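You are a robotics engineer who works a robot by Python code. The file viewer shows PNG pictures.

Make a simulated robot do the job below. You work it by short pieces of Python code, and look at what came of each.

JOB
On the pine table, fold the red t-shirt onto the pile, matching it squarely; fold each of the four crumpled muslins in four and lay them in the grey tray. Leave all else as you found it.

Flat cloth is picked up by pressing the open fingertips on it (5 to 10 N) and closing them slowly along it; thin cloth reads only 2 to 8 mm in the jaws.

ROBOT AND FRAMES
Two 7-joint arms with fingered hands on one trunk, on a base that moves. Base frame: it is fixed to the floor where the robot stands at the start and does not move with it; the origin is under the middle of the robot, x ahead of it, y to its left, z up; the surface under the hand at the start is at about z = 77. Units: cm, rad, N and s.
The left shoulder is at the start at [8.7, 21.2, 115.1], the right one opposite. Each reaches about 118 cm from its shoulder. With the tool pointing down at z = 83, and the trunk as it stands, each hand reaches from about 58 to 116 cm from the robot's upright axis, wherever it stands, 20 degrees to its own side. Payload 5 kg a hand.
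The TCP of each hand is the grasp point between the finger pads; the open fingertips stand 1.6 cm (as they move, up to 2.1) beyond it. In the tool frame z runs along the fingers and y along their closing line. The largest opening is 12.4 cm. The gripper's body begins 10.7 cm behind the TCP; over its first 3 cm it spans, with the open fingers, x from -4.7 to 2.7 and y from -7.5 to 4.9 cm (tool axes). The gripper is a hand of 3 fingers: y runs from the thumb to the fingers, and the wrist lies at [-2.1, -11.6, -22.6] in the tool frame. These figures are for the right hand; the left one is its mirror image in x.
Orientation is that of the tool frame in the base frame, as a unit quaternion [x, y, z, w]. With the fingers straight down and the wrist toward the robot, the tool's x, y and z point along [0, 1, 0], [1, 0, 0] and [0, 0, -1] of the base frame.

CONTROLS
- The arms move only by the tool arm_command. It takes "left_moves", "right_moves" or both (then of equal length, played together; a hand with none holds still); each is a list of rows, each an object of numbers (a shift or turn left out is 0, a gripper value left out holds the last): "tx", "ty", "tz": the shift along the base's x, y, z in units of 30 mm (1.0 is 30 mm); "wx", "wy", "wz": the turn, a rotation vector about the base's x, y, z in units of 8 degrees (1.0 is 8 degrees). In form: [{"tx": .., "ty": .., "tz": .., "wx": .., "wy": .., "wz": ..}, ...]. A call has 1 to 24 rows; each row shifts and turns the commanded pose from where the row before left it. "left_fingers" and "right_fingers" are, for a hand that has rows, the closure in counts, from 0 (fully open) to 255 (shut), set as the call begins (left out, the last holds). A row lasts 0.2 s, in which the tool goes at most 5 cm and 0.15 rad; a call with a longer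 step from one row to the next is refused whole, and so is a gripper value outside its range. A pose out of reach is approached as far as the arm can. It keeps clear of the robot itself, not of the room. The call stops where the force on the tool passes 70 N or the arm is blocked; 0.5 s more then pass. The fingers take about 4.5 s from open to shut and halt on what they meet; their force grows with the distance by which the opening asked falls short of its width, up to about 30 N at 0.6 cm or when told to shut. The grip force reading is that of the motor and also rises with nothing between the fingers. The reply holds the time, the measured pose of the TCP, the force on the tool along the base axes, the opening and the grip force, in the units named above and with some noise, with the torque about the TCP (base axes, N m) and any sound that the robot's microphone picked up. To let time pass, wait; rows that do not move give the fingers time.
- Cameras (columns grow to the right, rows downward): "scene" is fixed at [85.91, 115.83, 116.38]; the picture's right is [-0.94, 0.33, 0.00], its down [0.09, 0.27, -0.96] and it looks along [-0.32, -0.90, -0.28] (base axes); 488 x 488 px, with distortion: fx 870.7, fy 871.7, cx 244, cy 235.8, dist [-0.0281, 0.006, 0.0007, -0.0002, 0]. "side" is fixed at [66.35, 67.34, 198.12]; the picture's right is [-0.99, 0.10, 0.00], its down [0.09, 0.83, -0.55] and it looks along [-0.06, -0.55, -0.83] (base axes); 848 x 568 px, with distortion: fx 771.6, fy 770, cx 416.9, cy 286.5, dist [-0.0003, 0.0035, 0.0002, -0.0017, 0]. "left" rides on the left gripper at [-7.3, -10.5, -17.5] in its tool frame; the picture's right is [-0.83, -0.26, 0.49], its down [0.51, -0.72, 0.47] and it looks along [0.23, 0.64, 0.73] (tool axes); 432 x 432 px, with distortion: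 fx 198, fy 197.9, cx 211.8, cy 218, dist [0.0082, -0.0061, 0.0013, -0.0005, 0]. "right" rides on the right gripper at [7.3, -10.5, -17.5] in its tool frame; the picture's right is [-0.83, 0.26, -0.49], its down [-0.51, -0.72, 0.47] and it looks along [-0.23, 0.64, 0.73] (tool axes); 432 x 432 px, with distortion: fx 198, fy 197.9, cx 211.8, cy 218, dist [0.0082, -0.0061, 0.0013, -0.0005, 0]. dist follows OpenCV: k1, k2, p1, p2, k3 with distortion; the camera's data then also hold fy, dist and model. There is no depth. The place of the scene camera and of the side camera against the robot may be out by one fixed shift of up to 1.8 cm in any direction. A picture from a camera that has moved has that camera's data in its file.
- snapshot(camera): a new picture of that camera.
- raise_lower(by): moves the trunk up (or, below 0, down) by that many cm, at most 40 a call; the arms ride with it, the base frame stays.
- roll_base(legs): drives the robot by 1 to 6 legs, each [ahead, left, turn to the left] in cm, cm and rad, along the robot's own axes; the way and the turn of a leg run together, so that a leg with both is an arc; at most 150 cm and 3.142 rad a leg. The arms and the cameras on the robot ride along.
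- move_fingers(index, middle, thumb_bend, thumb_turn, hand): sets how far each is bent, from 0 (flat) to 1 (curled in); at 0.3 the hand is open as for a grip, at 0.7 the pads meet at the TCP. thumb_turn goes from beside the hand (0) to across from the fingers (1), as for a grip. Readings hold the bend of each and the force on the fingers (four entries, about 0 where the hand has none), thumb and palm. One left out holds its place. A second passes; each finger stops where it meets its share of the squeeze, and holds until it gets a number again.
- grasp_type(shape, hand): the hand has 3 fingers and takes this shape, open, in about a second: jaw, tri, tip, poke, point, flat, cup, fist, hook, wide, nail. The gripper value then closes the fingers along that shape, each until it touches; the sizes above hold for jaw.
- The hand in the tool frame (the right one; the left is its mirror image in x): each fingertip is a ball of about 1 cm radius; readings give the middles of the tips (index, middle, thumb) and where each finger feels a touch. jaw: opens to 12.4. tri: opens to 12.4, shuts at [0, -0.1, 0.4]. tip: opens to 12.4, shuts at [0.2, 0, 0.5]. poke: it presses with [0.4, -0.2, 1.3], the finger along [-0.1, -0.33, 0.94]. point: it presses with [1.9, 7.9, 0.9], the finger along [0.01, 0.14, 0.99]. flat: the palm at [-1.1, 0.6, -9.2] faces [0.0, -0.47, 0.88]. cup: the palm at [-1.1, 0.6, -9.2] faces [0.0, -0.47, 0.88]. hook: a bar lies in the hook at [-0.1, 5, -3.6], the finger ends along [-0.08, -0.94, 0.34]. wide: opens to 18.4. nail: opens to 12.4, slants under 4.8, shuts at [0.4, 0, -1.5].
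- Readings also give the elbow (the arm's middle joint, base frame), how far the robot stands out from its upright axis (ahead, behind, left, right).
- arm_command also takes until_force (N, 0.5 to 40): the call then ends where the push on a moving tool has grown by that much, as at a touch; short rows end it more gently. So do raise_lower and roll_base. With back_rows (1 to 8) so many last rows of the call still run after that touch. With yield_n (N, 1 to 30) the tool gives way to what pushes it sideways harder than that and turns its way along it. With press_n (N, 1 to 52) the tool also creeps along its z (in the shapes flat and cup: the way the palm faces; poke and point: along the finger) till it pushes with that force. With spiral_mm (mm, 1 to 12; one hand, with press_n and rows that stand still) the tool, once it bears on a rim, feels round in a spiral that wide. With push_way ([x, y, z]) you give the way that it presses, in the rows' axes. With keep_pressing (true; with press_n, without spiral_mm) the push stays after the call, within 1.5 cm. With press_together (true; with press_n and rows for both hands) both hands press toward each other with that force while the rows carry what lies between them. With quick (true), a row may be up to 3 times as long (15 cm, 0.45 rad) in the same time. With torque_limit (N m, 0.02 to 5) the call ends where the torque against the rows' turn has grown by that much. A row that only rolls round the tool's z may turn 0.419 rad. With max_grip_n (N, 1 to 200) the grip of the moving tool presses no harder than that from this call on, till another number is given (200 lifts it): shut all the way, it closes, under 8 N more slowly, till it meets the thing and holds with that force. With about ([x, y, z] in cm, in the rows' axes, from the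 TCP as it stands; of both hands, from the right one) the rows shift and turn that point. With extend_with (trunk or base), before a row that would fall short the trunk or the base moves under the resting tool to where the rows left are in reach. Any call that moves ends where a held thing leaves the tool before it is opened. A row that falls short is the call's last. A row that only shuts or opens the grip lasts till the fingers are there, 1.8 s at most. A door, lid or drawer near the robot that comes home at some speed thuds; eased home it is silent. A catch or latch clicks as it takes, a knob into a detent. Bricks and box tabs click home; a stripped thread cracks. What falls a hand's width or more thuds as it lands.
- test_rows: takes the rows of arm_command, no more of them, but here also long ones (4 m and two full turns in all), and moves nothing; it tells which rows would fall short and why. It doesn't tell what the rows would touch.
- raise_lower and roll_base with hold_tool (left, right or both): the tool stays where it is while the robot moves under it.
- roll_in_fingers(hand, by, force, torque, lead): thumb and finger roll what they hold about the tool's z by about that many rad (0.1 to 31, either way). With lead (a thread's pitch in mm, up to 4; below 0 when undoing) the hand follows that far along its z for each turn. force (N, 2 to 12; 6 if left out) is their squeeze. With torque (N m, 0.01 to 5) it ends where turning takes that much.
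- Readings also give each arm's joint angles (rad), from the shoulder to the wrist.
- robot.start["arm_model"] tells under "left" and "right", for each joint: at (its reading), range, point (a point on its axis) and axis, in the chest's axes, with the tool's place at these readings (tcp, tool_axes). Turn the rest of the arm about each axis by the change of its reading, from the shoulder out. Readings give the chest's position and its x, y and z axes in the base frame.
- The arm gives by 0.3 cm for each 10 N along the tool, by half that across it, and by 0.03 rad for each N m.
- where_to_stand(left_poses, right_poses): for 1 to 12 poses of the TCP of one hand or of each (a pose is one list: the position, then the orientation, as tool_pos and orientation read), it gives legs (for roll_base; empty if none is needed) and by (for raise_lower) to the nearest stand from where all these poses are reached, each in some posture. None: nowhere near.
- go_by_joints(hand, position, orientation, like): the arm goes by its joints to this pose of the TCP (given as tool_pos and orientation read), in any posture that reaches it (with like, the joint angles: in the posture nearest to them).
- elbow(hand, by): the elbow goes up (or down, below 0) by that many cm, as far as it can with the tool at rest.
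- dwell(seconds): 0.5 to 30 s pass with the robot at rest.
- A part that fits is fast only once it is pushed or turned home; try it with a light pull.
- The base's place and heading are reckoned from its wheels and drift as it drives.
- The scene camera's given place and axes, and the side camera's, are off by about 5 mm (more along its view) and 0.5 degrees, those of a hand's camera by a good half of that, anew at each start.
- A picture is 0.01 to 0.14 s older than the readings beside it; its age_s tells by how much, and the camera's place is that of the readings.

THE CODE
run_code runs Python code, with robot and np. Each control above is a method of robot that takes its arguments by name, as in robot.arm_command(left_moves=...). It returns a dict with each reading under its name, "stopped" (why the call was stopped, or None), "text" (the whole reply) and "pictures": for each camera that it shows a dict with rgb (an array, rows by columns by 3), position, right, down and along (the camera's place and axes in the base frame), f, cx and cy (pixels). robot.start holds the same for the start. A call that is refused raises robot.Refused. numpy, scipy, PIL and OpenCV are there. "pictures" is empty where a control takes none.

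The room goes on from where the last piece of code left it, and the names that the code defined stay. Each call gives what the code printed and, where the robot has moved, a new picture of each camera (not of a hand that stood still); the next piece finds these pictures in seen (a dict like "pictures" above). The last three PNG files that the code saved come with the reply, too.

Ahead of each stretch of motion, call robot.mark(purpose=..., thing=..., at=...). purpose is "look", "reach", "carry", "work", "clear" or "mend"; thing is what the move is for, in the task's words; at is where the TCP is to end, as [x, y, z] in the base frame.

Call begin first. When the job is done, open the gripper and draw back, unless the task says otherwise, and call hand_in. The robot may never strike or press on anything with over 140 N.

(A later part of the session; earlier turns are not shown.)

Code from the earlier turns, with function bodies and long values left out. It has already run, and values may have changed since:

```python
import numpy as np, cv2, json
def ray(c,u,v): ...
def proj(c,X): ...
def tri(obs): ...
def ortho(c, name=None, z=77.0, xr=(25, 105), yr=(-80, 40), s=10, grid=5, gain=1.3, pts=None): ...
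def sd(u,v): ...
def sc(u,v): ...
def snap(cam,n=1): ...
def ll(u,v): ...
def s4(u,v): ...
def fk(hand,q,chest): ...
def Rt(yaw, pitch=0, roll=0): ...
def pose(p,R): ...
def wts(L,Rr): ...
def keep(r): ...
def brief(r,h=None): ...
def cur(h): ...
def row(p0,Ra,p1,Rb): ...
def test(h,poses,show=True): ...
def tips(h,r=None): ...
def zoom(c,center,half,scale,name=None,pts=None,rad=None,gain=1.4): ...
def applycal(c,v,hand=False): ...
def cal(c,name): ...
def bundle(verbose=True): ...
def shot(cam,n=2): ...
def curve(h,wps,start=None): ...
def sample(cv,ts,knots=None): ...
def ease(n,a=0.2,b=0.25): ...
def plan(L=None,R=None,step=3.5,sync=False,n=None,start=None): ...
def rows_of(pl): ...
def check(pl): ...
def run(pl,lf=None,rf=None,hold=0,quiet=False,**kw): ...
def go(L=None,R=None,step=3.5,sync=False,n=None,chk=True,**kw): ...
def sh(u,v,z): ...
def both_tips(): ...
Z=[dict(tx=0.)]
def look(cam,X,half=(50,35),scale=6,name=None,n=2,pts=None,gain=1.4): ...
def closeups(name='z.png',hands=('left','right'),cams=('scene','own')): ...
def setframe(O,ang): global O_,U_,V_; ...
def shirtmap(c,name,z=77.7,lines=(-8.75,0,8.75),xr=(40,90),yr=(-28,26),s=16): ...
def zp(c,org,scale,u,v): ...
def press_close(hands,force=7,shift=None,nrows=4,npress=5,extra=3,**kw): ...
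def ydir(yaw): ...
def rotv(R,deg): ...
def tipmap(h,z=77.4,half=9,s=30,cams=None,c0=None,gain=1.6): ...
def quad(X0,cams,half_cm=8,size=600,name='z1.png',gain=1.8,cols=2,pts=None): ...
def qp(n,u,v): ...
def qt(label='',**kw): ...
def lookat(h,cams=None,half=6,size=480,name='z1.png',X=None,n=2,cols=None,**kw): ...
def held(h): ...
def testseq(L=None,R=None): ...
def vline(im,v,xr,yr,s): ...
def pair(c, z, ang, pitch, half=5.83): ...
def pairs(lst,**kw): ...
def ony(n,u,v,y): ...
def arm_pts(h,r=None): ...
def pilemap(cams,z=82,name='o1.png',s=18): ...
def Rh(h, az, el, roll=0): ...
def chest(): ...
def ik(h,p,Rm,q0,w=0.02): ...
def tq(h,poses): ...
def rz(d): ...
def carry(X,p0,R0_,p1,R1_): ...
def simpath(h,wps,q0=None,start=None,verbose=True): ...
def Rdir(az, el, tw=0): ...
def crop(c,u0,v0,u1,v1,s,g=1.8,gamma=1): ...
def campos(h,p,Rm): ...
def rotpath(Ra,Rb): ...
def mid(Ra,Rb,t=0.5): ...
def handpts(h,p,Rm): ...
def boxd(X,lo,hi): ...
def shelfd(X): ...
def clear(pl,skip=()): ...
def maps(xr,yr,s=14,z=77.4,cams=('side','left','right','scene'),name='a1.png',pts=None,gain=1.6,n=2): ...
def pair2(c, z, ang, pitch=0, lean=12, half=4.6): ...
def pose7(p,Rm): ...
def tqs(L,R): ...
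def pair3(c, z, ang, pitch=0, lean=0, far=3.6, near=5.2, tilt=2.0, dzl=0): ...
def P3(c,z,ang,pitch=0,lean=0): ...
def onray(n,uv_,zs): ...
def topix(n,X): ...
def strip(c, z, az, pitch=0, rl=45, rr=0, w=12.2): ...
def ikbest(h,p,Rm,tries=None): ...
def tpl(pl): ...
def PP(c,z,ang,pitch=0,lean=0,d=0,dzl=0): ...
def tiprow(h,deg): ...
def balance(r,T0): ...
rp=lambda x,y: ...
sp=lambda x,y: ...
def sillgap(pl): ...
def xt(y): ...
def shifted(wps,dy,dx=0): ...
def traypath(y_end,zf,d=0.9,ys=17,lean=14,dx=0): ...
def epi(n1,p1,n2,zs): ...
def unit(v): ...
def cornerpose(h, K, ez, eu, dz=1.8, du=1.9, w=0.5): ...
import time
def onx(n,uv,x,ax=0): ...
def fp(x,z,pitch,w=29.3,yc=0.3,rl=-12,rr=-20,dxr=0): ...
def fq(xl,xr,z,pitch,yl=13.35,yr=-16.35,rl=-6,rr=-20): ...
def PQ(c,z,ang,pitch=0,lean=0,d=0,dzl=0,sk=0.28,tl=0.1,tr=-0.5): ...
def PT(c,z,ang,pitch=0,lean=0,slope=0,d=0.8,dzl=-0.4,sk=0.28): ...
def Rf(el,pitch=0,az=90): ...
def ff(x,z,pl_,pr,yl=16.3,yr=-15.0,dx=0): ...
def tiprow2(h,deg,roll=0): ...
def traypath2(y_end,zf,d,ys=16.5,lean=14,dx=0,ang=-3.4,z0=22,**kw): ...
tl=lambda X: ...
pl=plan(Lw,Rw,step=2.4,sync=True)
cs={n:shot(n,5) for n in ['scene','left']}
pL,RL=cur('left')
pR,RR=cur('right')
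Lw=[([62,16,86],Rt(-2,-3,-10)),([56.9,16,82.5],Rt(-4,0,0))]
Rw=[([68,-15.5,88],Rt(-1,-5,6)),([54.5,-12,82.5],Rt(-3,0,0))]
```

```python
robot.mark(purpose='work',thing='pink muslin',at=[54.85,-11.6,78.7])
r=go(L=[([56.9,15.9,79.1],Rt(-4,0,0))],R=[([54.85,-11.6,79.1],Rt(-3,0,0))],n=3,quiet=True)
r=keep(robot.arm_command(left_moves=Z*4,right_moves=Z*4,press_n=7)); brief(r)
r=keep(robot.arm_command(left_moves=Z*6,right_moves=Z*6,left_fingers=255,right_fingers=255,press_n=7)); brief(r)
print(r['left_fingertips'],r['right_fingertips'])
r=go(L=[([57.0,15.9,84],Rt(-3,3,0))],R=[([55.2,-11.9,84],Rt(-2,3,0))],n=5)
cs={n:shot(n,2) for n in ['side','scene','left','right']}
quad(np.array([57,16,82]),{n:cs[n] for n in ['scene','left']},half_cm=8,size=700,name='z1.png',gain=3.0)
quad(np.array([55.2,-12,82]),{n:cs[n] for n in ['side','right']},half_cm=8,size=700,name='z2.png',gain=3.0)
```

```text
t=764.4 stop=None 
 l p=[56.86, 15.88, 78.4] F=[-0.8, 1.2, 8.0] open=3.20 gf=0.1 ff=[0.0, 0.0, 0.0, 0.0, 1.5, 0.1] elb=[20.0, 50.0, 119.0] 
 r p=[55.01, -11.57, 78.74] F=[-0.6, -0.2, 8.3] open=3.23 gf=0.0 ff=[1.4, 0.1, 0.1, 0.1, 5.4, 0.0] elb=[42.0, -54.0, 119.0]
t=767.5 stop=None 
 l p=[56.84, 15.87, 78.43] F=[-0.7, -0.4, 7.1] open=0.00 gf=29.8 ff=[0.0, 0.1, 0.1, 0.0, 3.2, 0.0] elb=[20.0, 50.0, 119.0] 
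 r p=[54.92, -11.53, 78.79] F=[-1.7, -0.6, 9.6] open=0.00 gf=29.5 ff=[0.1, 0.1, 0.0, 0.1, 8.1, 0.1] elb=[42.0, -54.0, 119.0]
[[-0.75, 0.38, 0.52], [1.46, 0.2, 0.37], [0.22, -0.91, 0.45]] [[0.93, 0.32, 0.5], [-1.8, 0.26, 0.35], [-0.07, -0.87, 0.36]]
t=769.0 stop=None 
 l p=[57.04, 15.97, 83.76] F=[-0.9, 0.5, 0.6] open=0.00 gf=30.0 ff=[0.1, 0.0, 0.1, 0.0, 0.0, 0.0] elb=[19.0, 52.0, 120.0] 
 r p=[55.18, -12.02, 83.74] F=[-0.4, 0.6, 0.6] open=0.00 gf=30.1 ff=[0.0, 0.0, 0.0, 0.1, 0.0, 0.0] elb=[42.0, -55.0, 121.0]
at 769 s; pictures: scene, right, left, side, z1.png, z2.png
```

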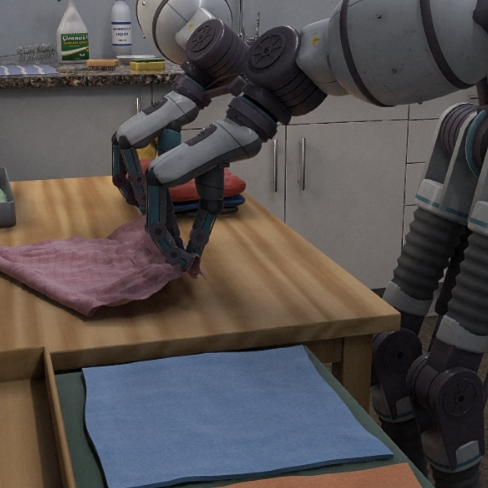

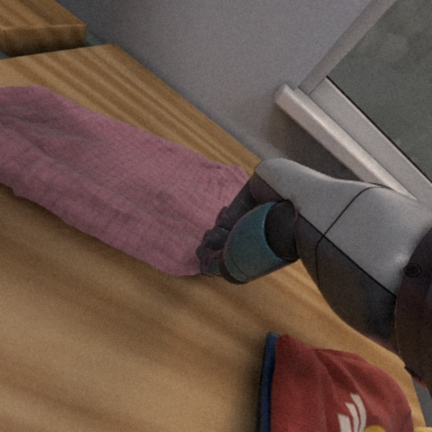

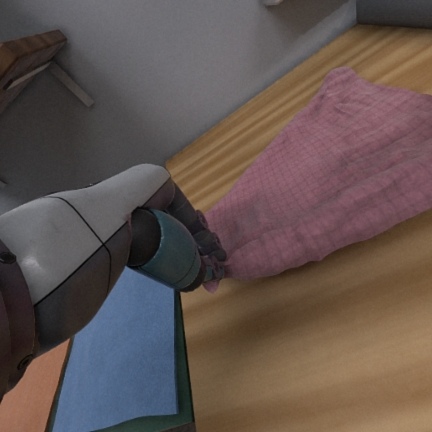

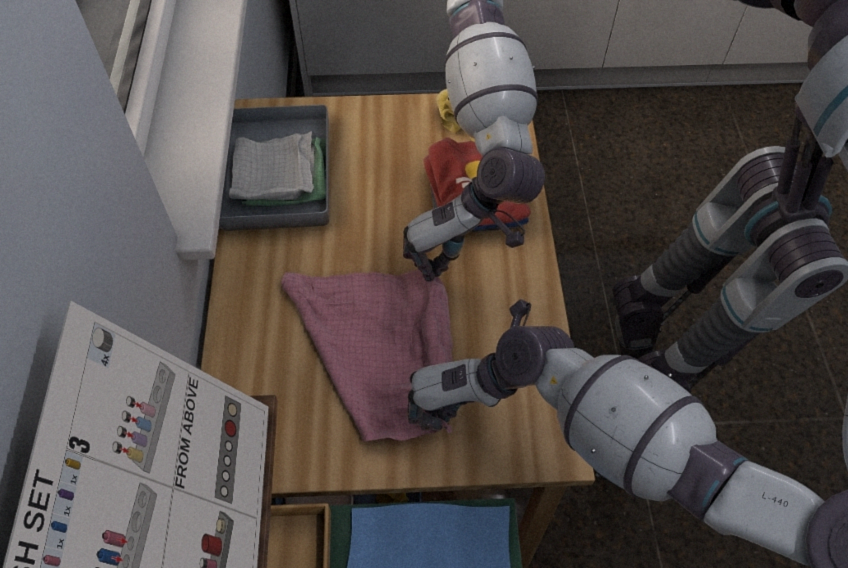

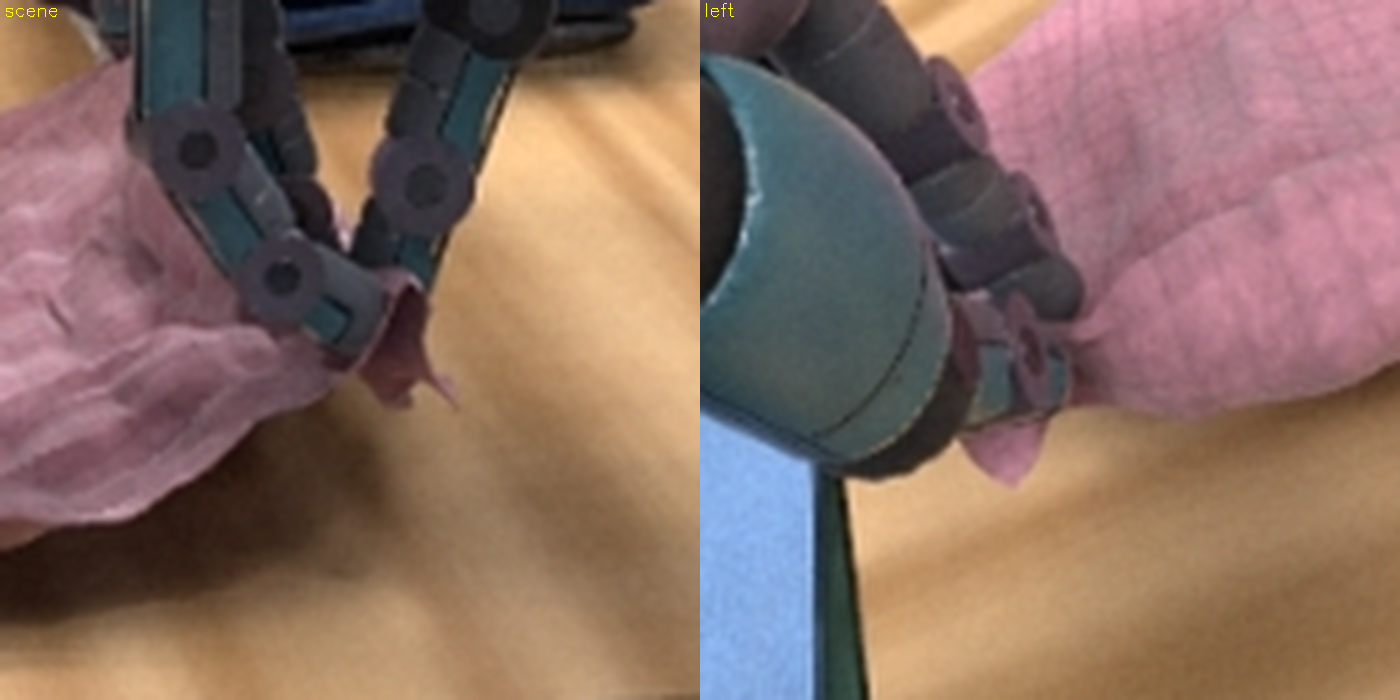

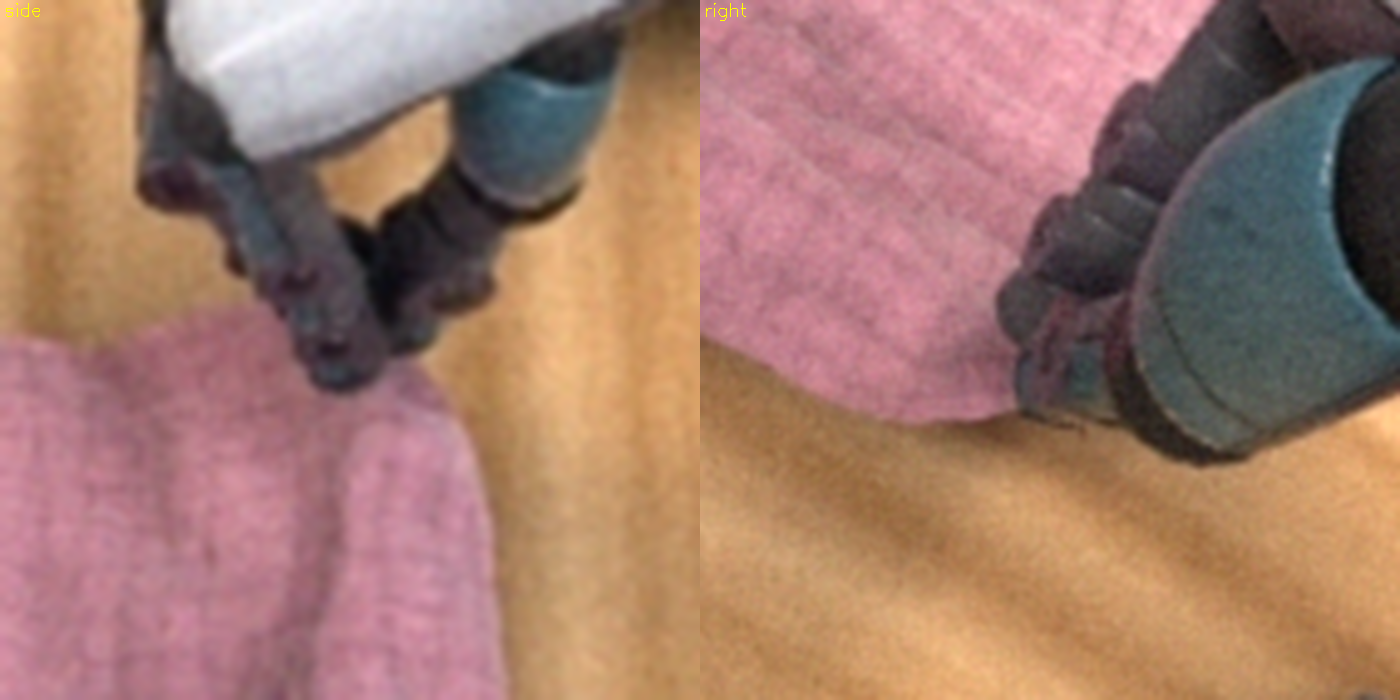

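```python
wps=[fp(56.5,96,5,w=28.3,yc=1,rl=-3,rr=-5),fp(55.5,112.5,5,w=28.6,yc=-1,rl=-6,rr=-8)]
robot.mark(purpose='work',thing='pink muslin',at=[55.5,-15.3,112.5])
r=go(L=[w[0] for w in wps],R=[w[1] for w in wps],step=3,sync=True)
time.sleep(3.3)
cs={n:shot(n,2) for n in ['side','scene','left','right']}
quad(np.array([55.5,-1,95]),cs,half_cm=24,size=850,name='z1.png',gain=3.0)
```

```text
t=771.9 stop=None 
 l p=[55.45, 13.28, 112.41] F=[-1.1, 0.6, 0.4] open=0.00 gf=30.2 ff=[0.1, 0.1, 0.0, 0.0, 0.0, 0.2] elb=[17.0, 54.0, 130.0] 
 r p=[55.5, -15.25, 112.44] F=[-0.7, 0.3, 0.3] open=0.00 gf=30.0 ff=[0.0, 0.1, 0.0, 0.0, 0.0, 0.0] elb=[43.0, -58.0, 138.0]
at 774 s; pictures: scene, right, left, side, z1.png
```

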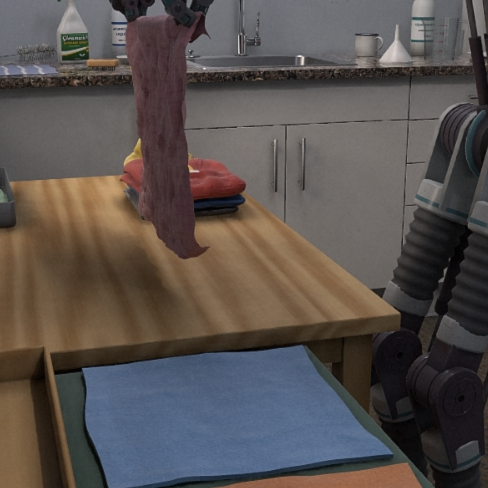

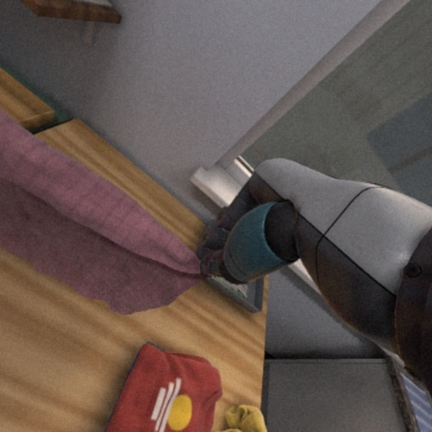

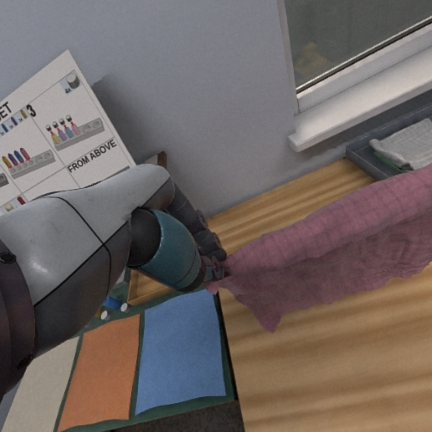

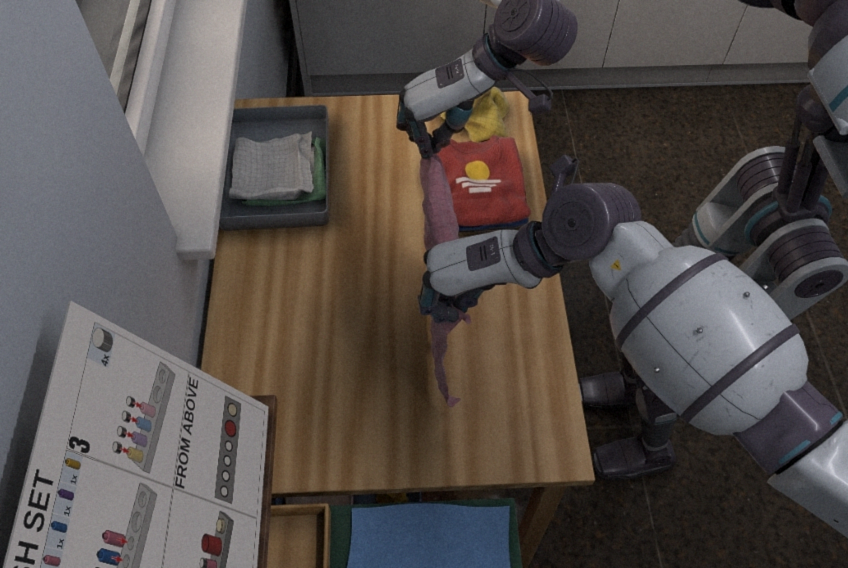

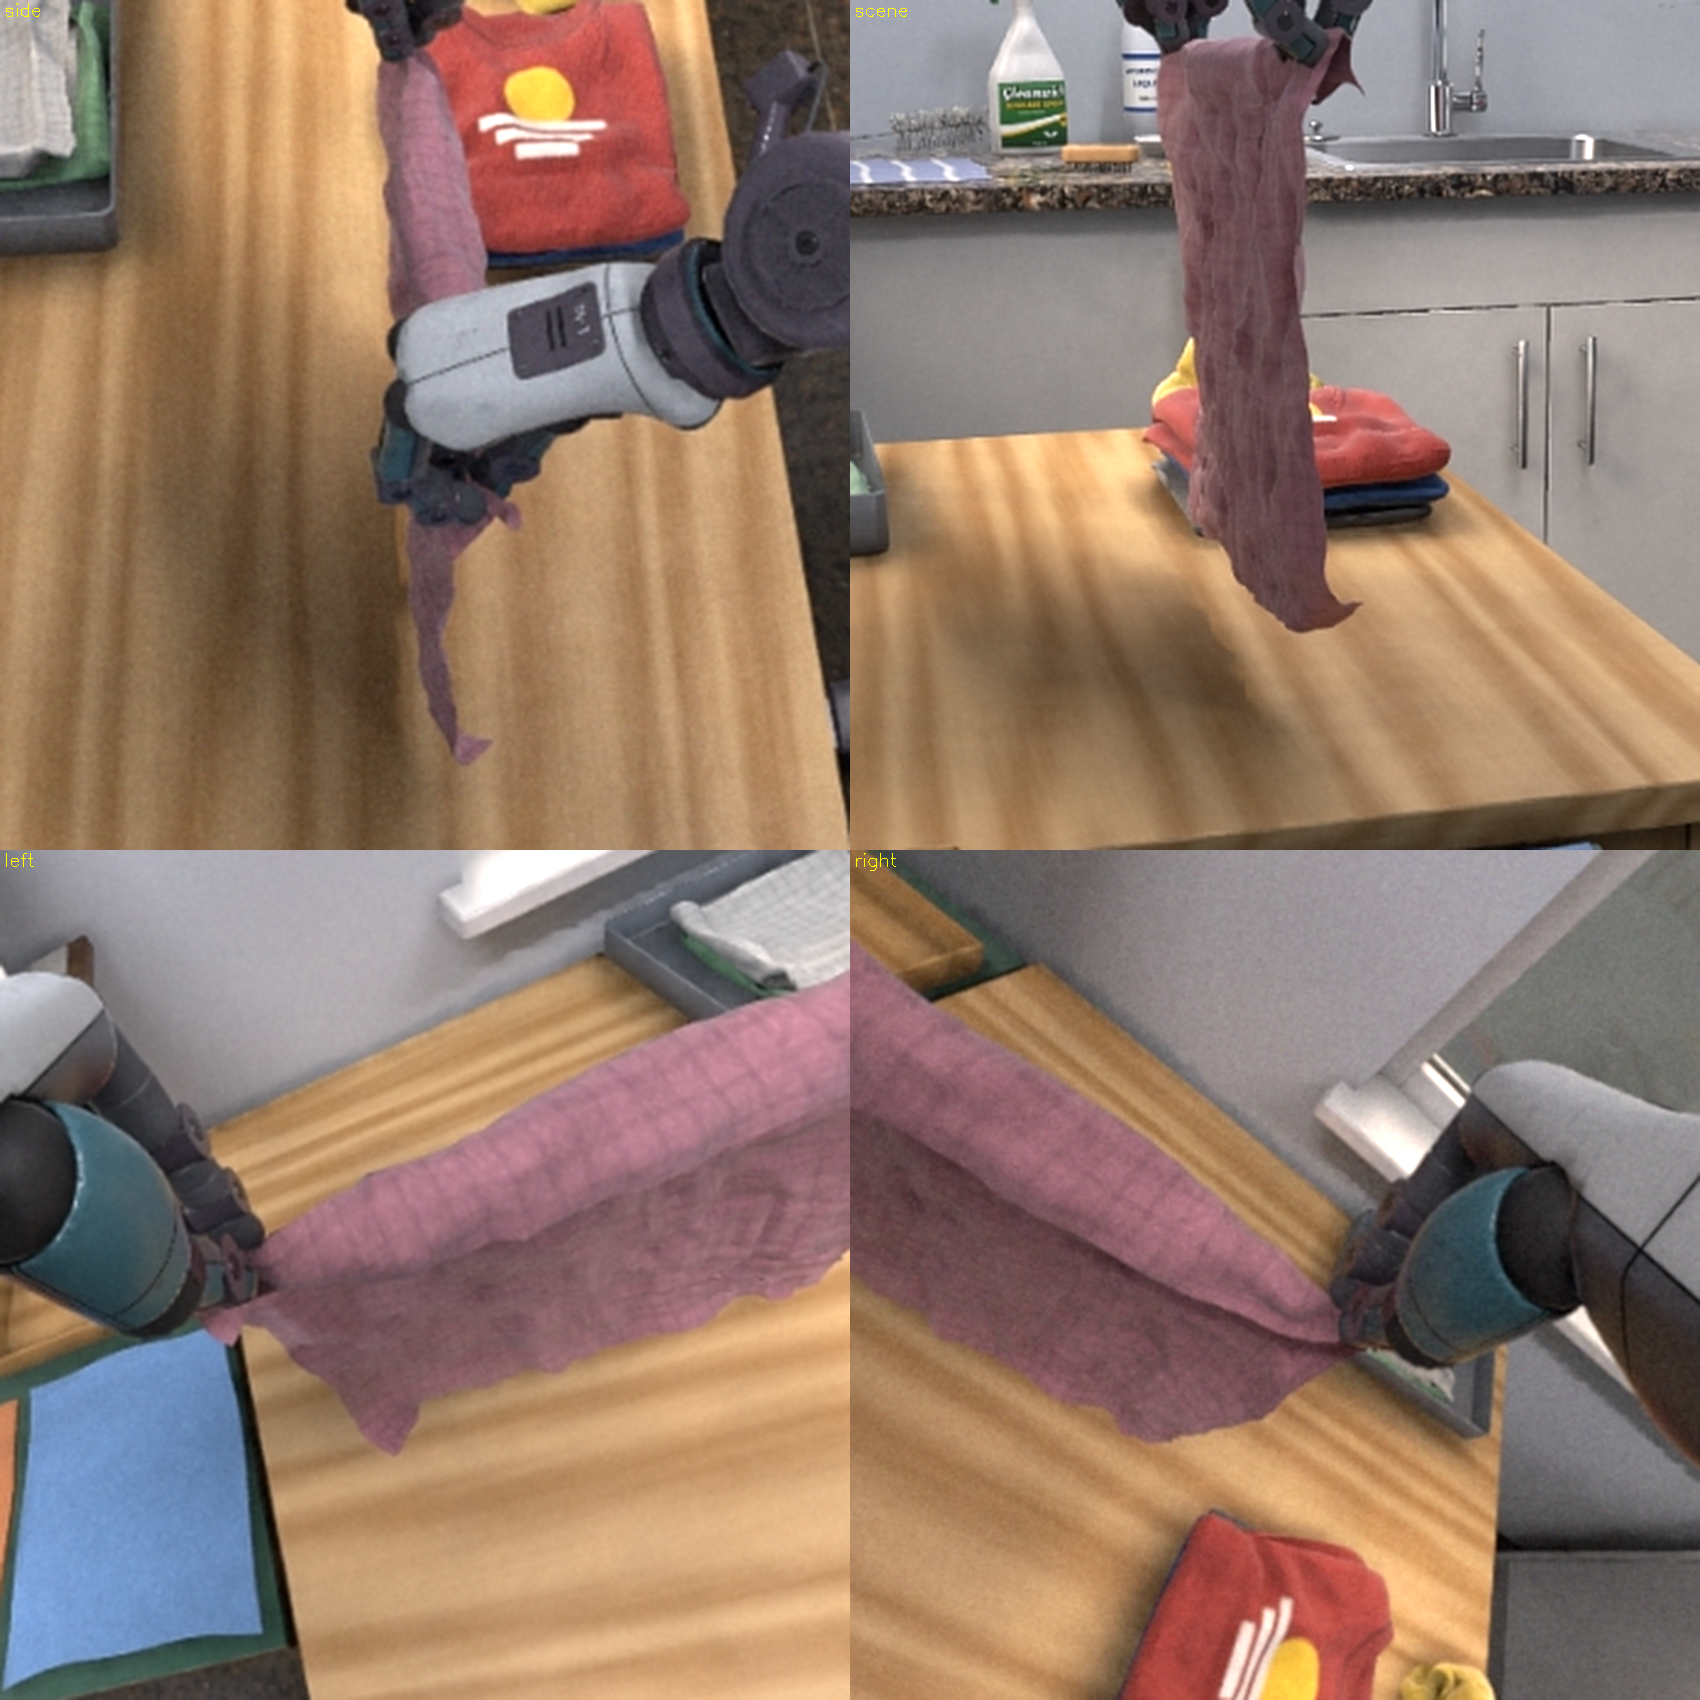

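```python
qt('LL tip',scene=(1362,603),side=(492,742),left=(395,1452))
qt('LL bend',scene=(1305,630),side=(465,765))
qt('LR',scene=(1192,532),right=(1150,1442))
for uv in [(1050,1400),(1250,1420),(940,1335)]: print('bottom (right cam)',onx('right',uv,55.5,0))
for uv in [(550,1370),(700,1322),(420,1405)]: print('bottom (left cam)',onx('left',uv,55.5,0))
print(epi('left',(700,1178),'right',[112,111,110,109,108,107,106]))
print(epi('left',(520,1240),'right',[112,111,110,109,108,107,106]))
quad(np.array([55.5,-1,109]),cs,half_cm=16,size=850,name='z1.png',gain=3.0)
```

```text
LL tip [53.32 13.74 83.92] [0.07 0.12 0.09]
LL bend [55.65 14.08 82.69] [0.83 0.83]
LR [ 55.06 -16.9   80.1 ] [0.14 0.14]
bottom (right cam) [55.5 -8.3 76.9]
bottom (right cam) [ 55.5 -19.4  93.3]
bottom (right cam) [55.5  0.8 80.8]
bottom (left cam) [55.5  1.2 79.9]
bottom (left cam) [ 55.5 -10.5  77. ]
bottom (left cam) [55.5 10.8 84. ]
[([51.0, -1.3, 112.0], [958.0, 1184.0]), ([51.4, -1.7, 111.0], [983.0, 1201.0]), ([51.8, -2.2, 110.0], [1005.0, 1216.0]), ([52.2, -2.7, 109.0], [1024.0, 1228.0]), ([52.6, -3.2, 108.0], [1040.0, 1239.0]), ([53.0, -3.7, 107.0], [1055.0, 1249.0]), ([53.5, -4.2, 106.0], [1068.0, 1258.0])]
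[([51.4, 4.0, 112.0], [757.0, 1050.0]), ([51.9, 3.8, 111.0], [790.0, 1072.0]), ([52.3, 3.6, 110.0], [817.0, 1091.0]), ([52.7, 3.4, 109.0], [842.0, 1108.0]), ([53.2, 3.2, 108.0], [863.0, 1122.0]), ([53.6, 3.0, 107.0], [882.0, 1135.0]), ([54.1, 2.7, 106.0], [899.0, 1147.0])]
at 774 s; pictures: z1.png
```

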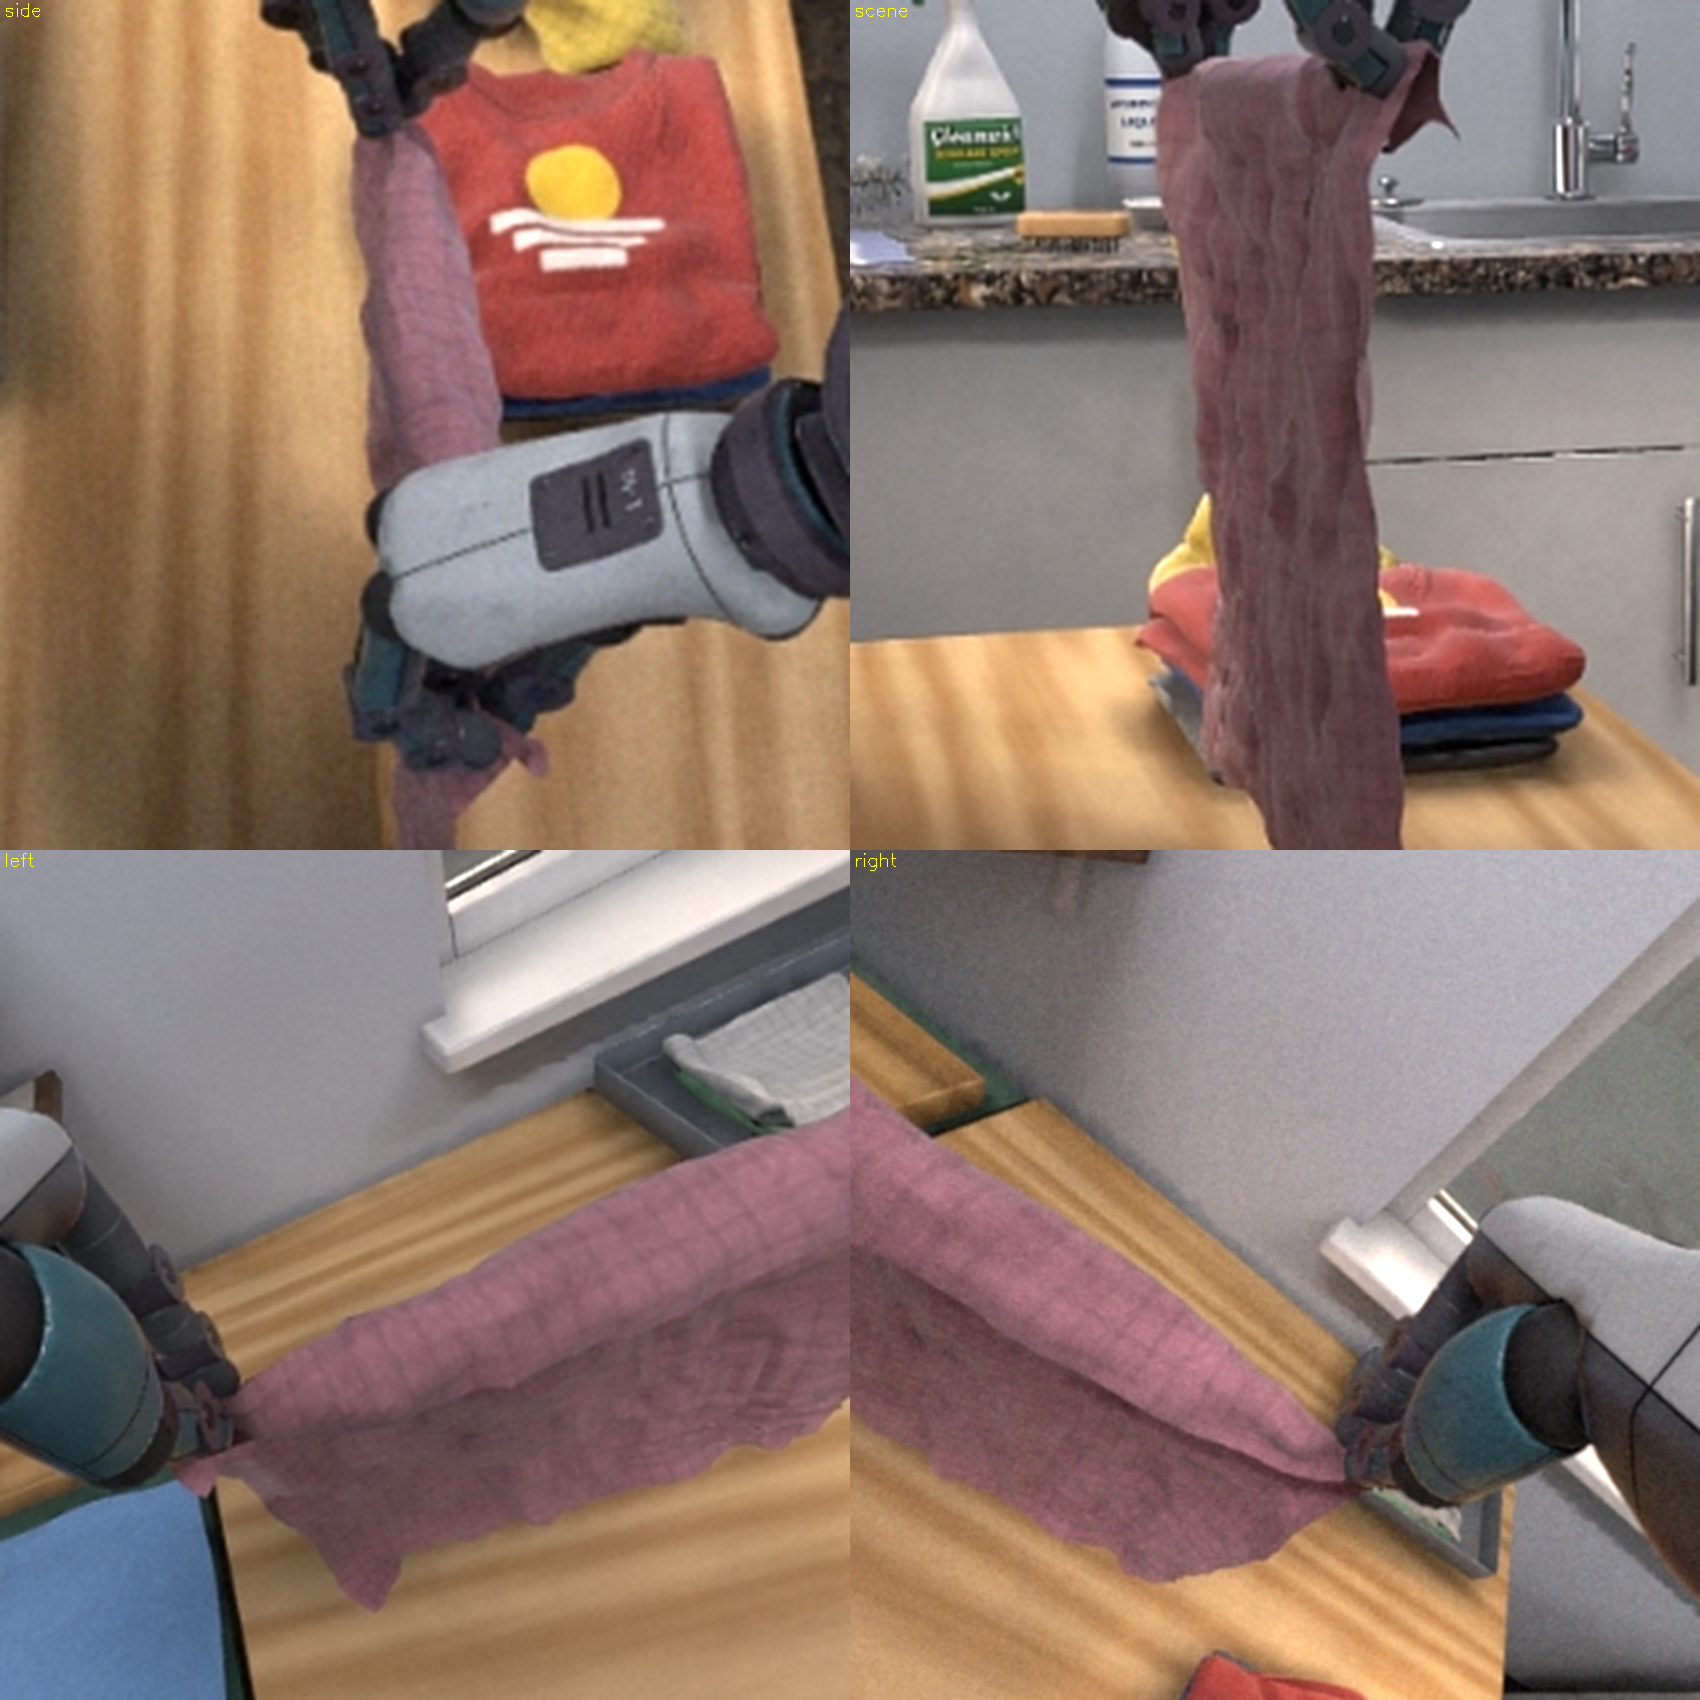

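```python
def fpp(x,z,pitch,dzl=-2,w=28.7,yc=-1,rl=-10,rr=-16):
    return ([x,yc+w/2,z+dzl],Rt(0,pitch,rl)),([x,yc-w/2,z],Rt(0,pitch,rr))
wps=[fpp(56,109.6,3,dzl=-1.5,rl=-8,rr=-11),fpp(60.5,106.8,0),fpp(66.5,101.4,0),fpp(72.2,93.2,0)]
pl=plan([w[0] for w in wps],[w[1] for w in wps],step=2.0,sync=True); print(tpl(pl)); clear(pl)
robot.mark(purpose='work',thing='pink muslin',at=[72.2,-15.35,93.2])
r=run(pl)
time.sleep(1)
maps((44,84),(-24,22),s=15,name='a1.png')
```

```text
OK
left {'shelf': (4.6, 'body', 19)}
right {}
t=778.1 stop=None 
 l p=[72.24, 13.33, 91.22] F=[-1.3, 0.4, 0.5] open=0.00 gf=30.2 ff=[0.0, 0.0, 0.1, 0.1, 0.0, 0.0] elb=[27.0, 47.0, 120.0] 
 r p=[72.25, -15.33, 93.17] F=[-0.4, 0.6, 0.3] open=0.00 gf=30.1 ff=[0.0, 0.0, 0.0, 0.0, 0.0, 0.0] elb=[46.0, -50.0, 130.0]
at 778 s; pictures: scene, right, left, side, a1.png
```

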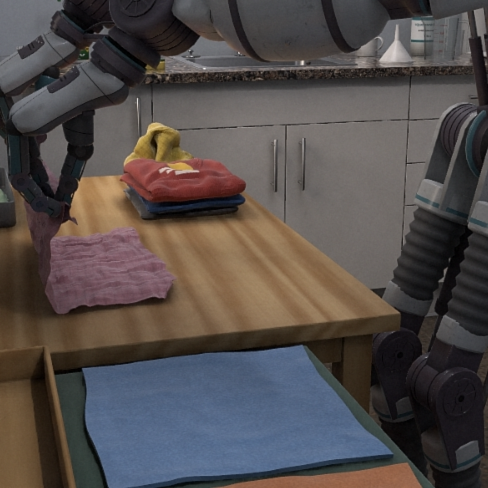

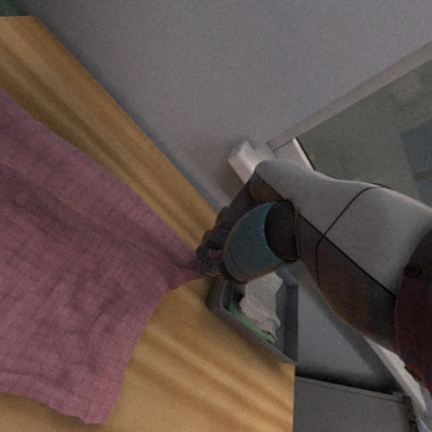

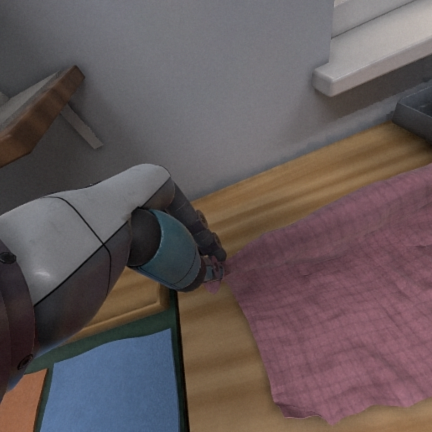

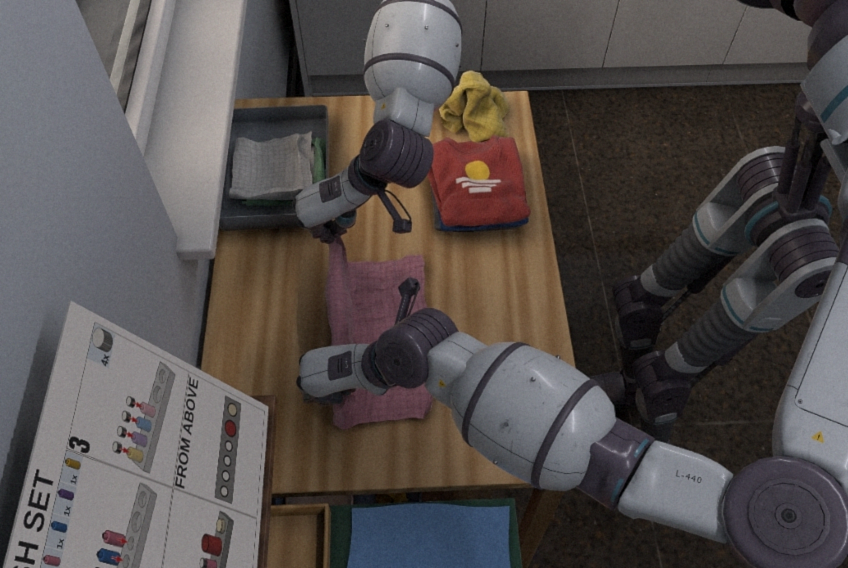

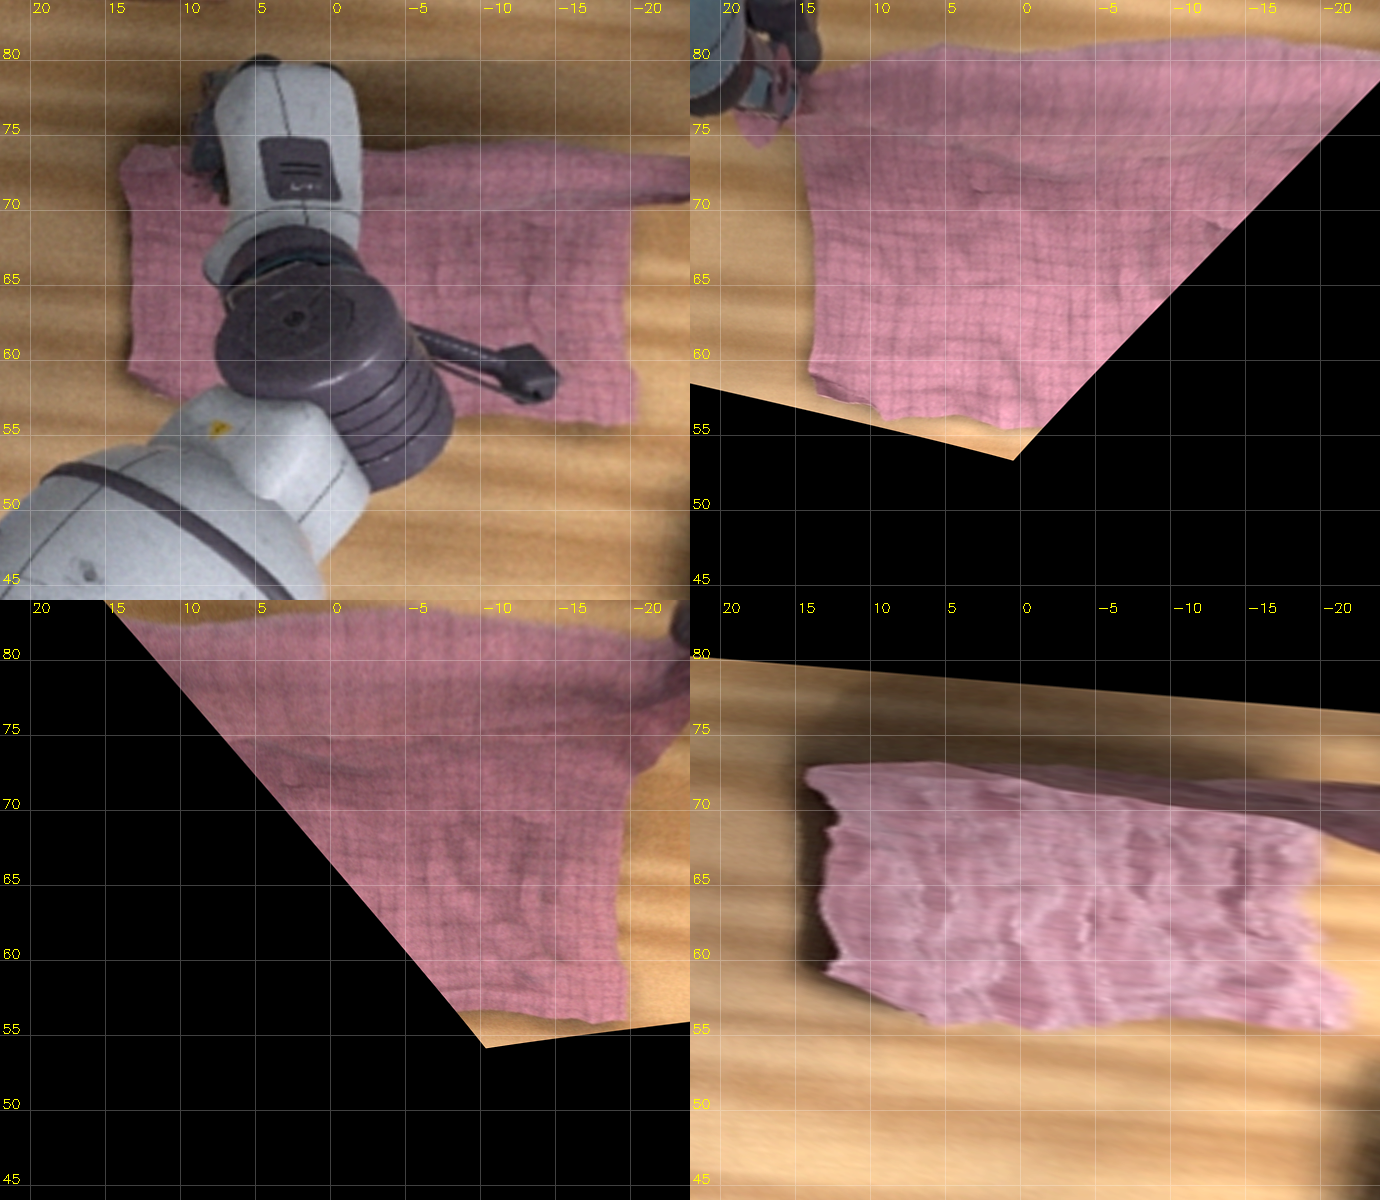

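```python
def fr(xl,zl,xr,zr,pitch,yl,yr,rl=-10,rr=-16): return ([xl,yl,zl],Rt(0,pitch,rl)),([xr,yr,zr],Rt(0,pitch,rr))
wps=[fr(69.5,89,69,90.7,3,12.6,-16.1),fr(64.3,85.3,63.2,86,6,11.8,-16.9),fr(60.6,81.8,59.0,81.8,8,11.4,-17.3)]
pl=plan([w[0] for w in wps],[w[1] for w in wps],step=1.6,sync=True); print(tpl(pl)); clear(pl)
robot.mark(purpose='work',thing='pink muslin',at=[58.5,-17.3,80.3])
r=run(pl)
time.sleep(1)
maps((44,84),(-24,22),s=15,name='a1.png',z=78)
cs={n:shot(n,2) for n in ['side','scene','left','right']}
quad(np.array([62,-3,79]),cs,half_cm=21,size=800,name='z1.png',gain=3.0)
```

```text
OK
left {'shelf': (4.5, 'body', 0), 'table': (7.9, 'thumb', 14)}
right {'table': (7.8, 'thumb', 14), 'pile': (6.6, 'thumb', 14)}
t=781.7 stop=None 
 l p=[60.62, 11.44, 81.84] F=[-1.3, 0.1, 0.5] open=0.00 gf=30.0 ff=[0.0, 0.1, 0.0, 0.0, 0.1, 0.0] elb=[19.0, 49.0, 116.0] 
 r p=[59.01, -17.33, 81.86] F=[-0.3, 1.2, 0.6] open=0.00 gf=29.7 ff=[0.0, 0.0, 0.0, 0.1, 0.0, 0.0] elb=[44.0, -53.0, 122.0]
at 782 s; pictures: scene, right, left, side, a1.png, z1.png
```

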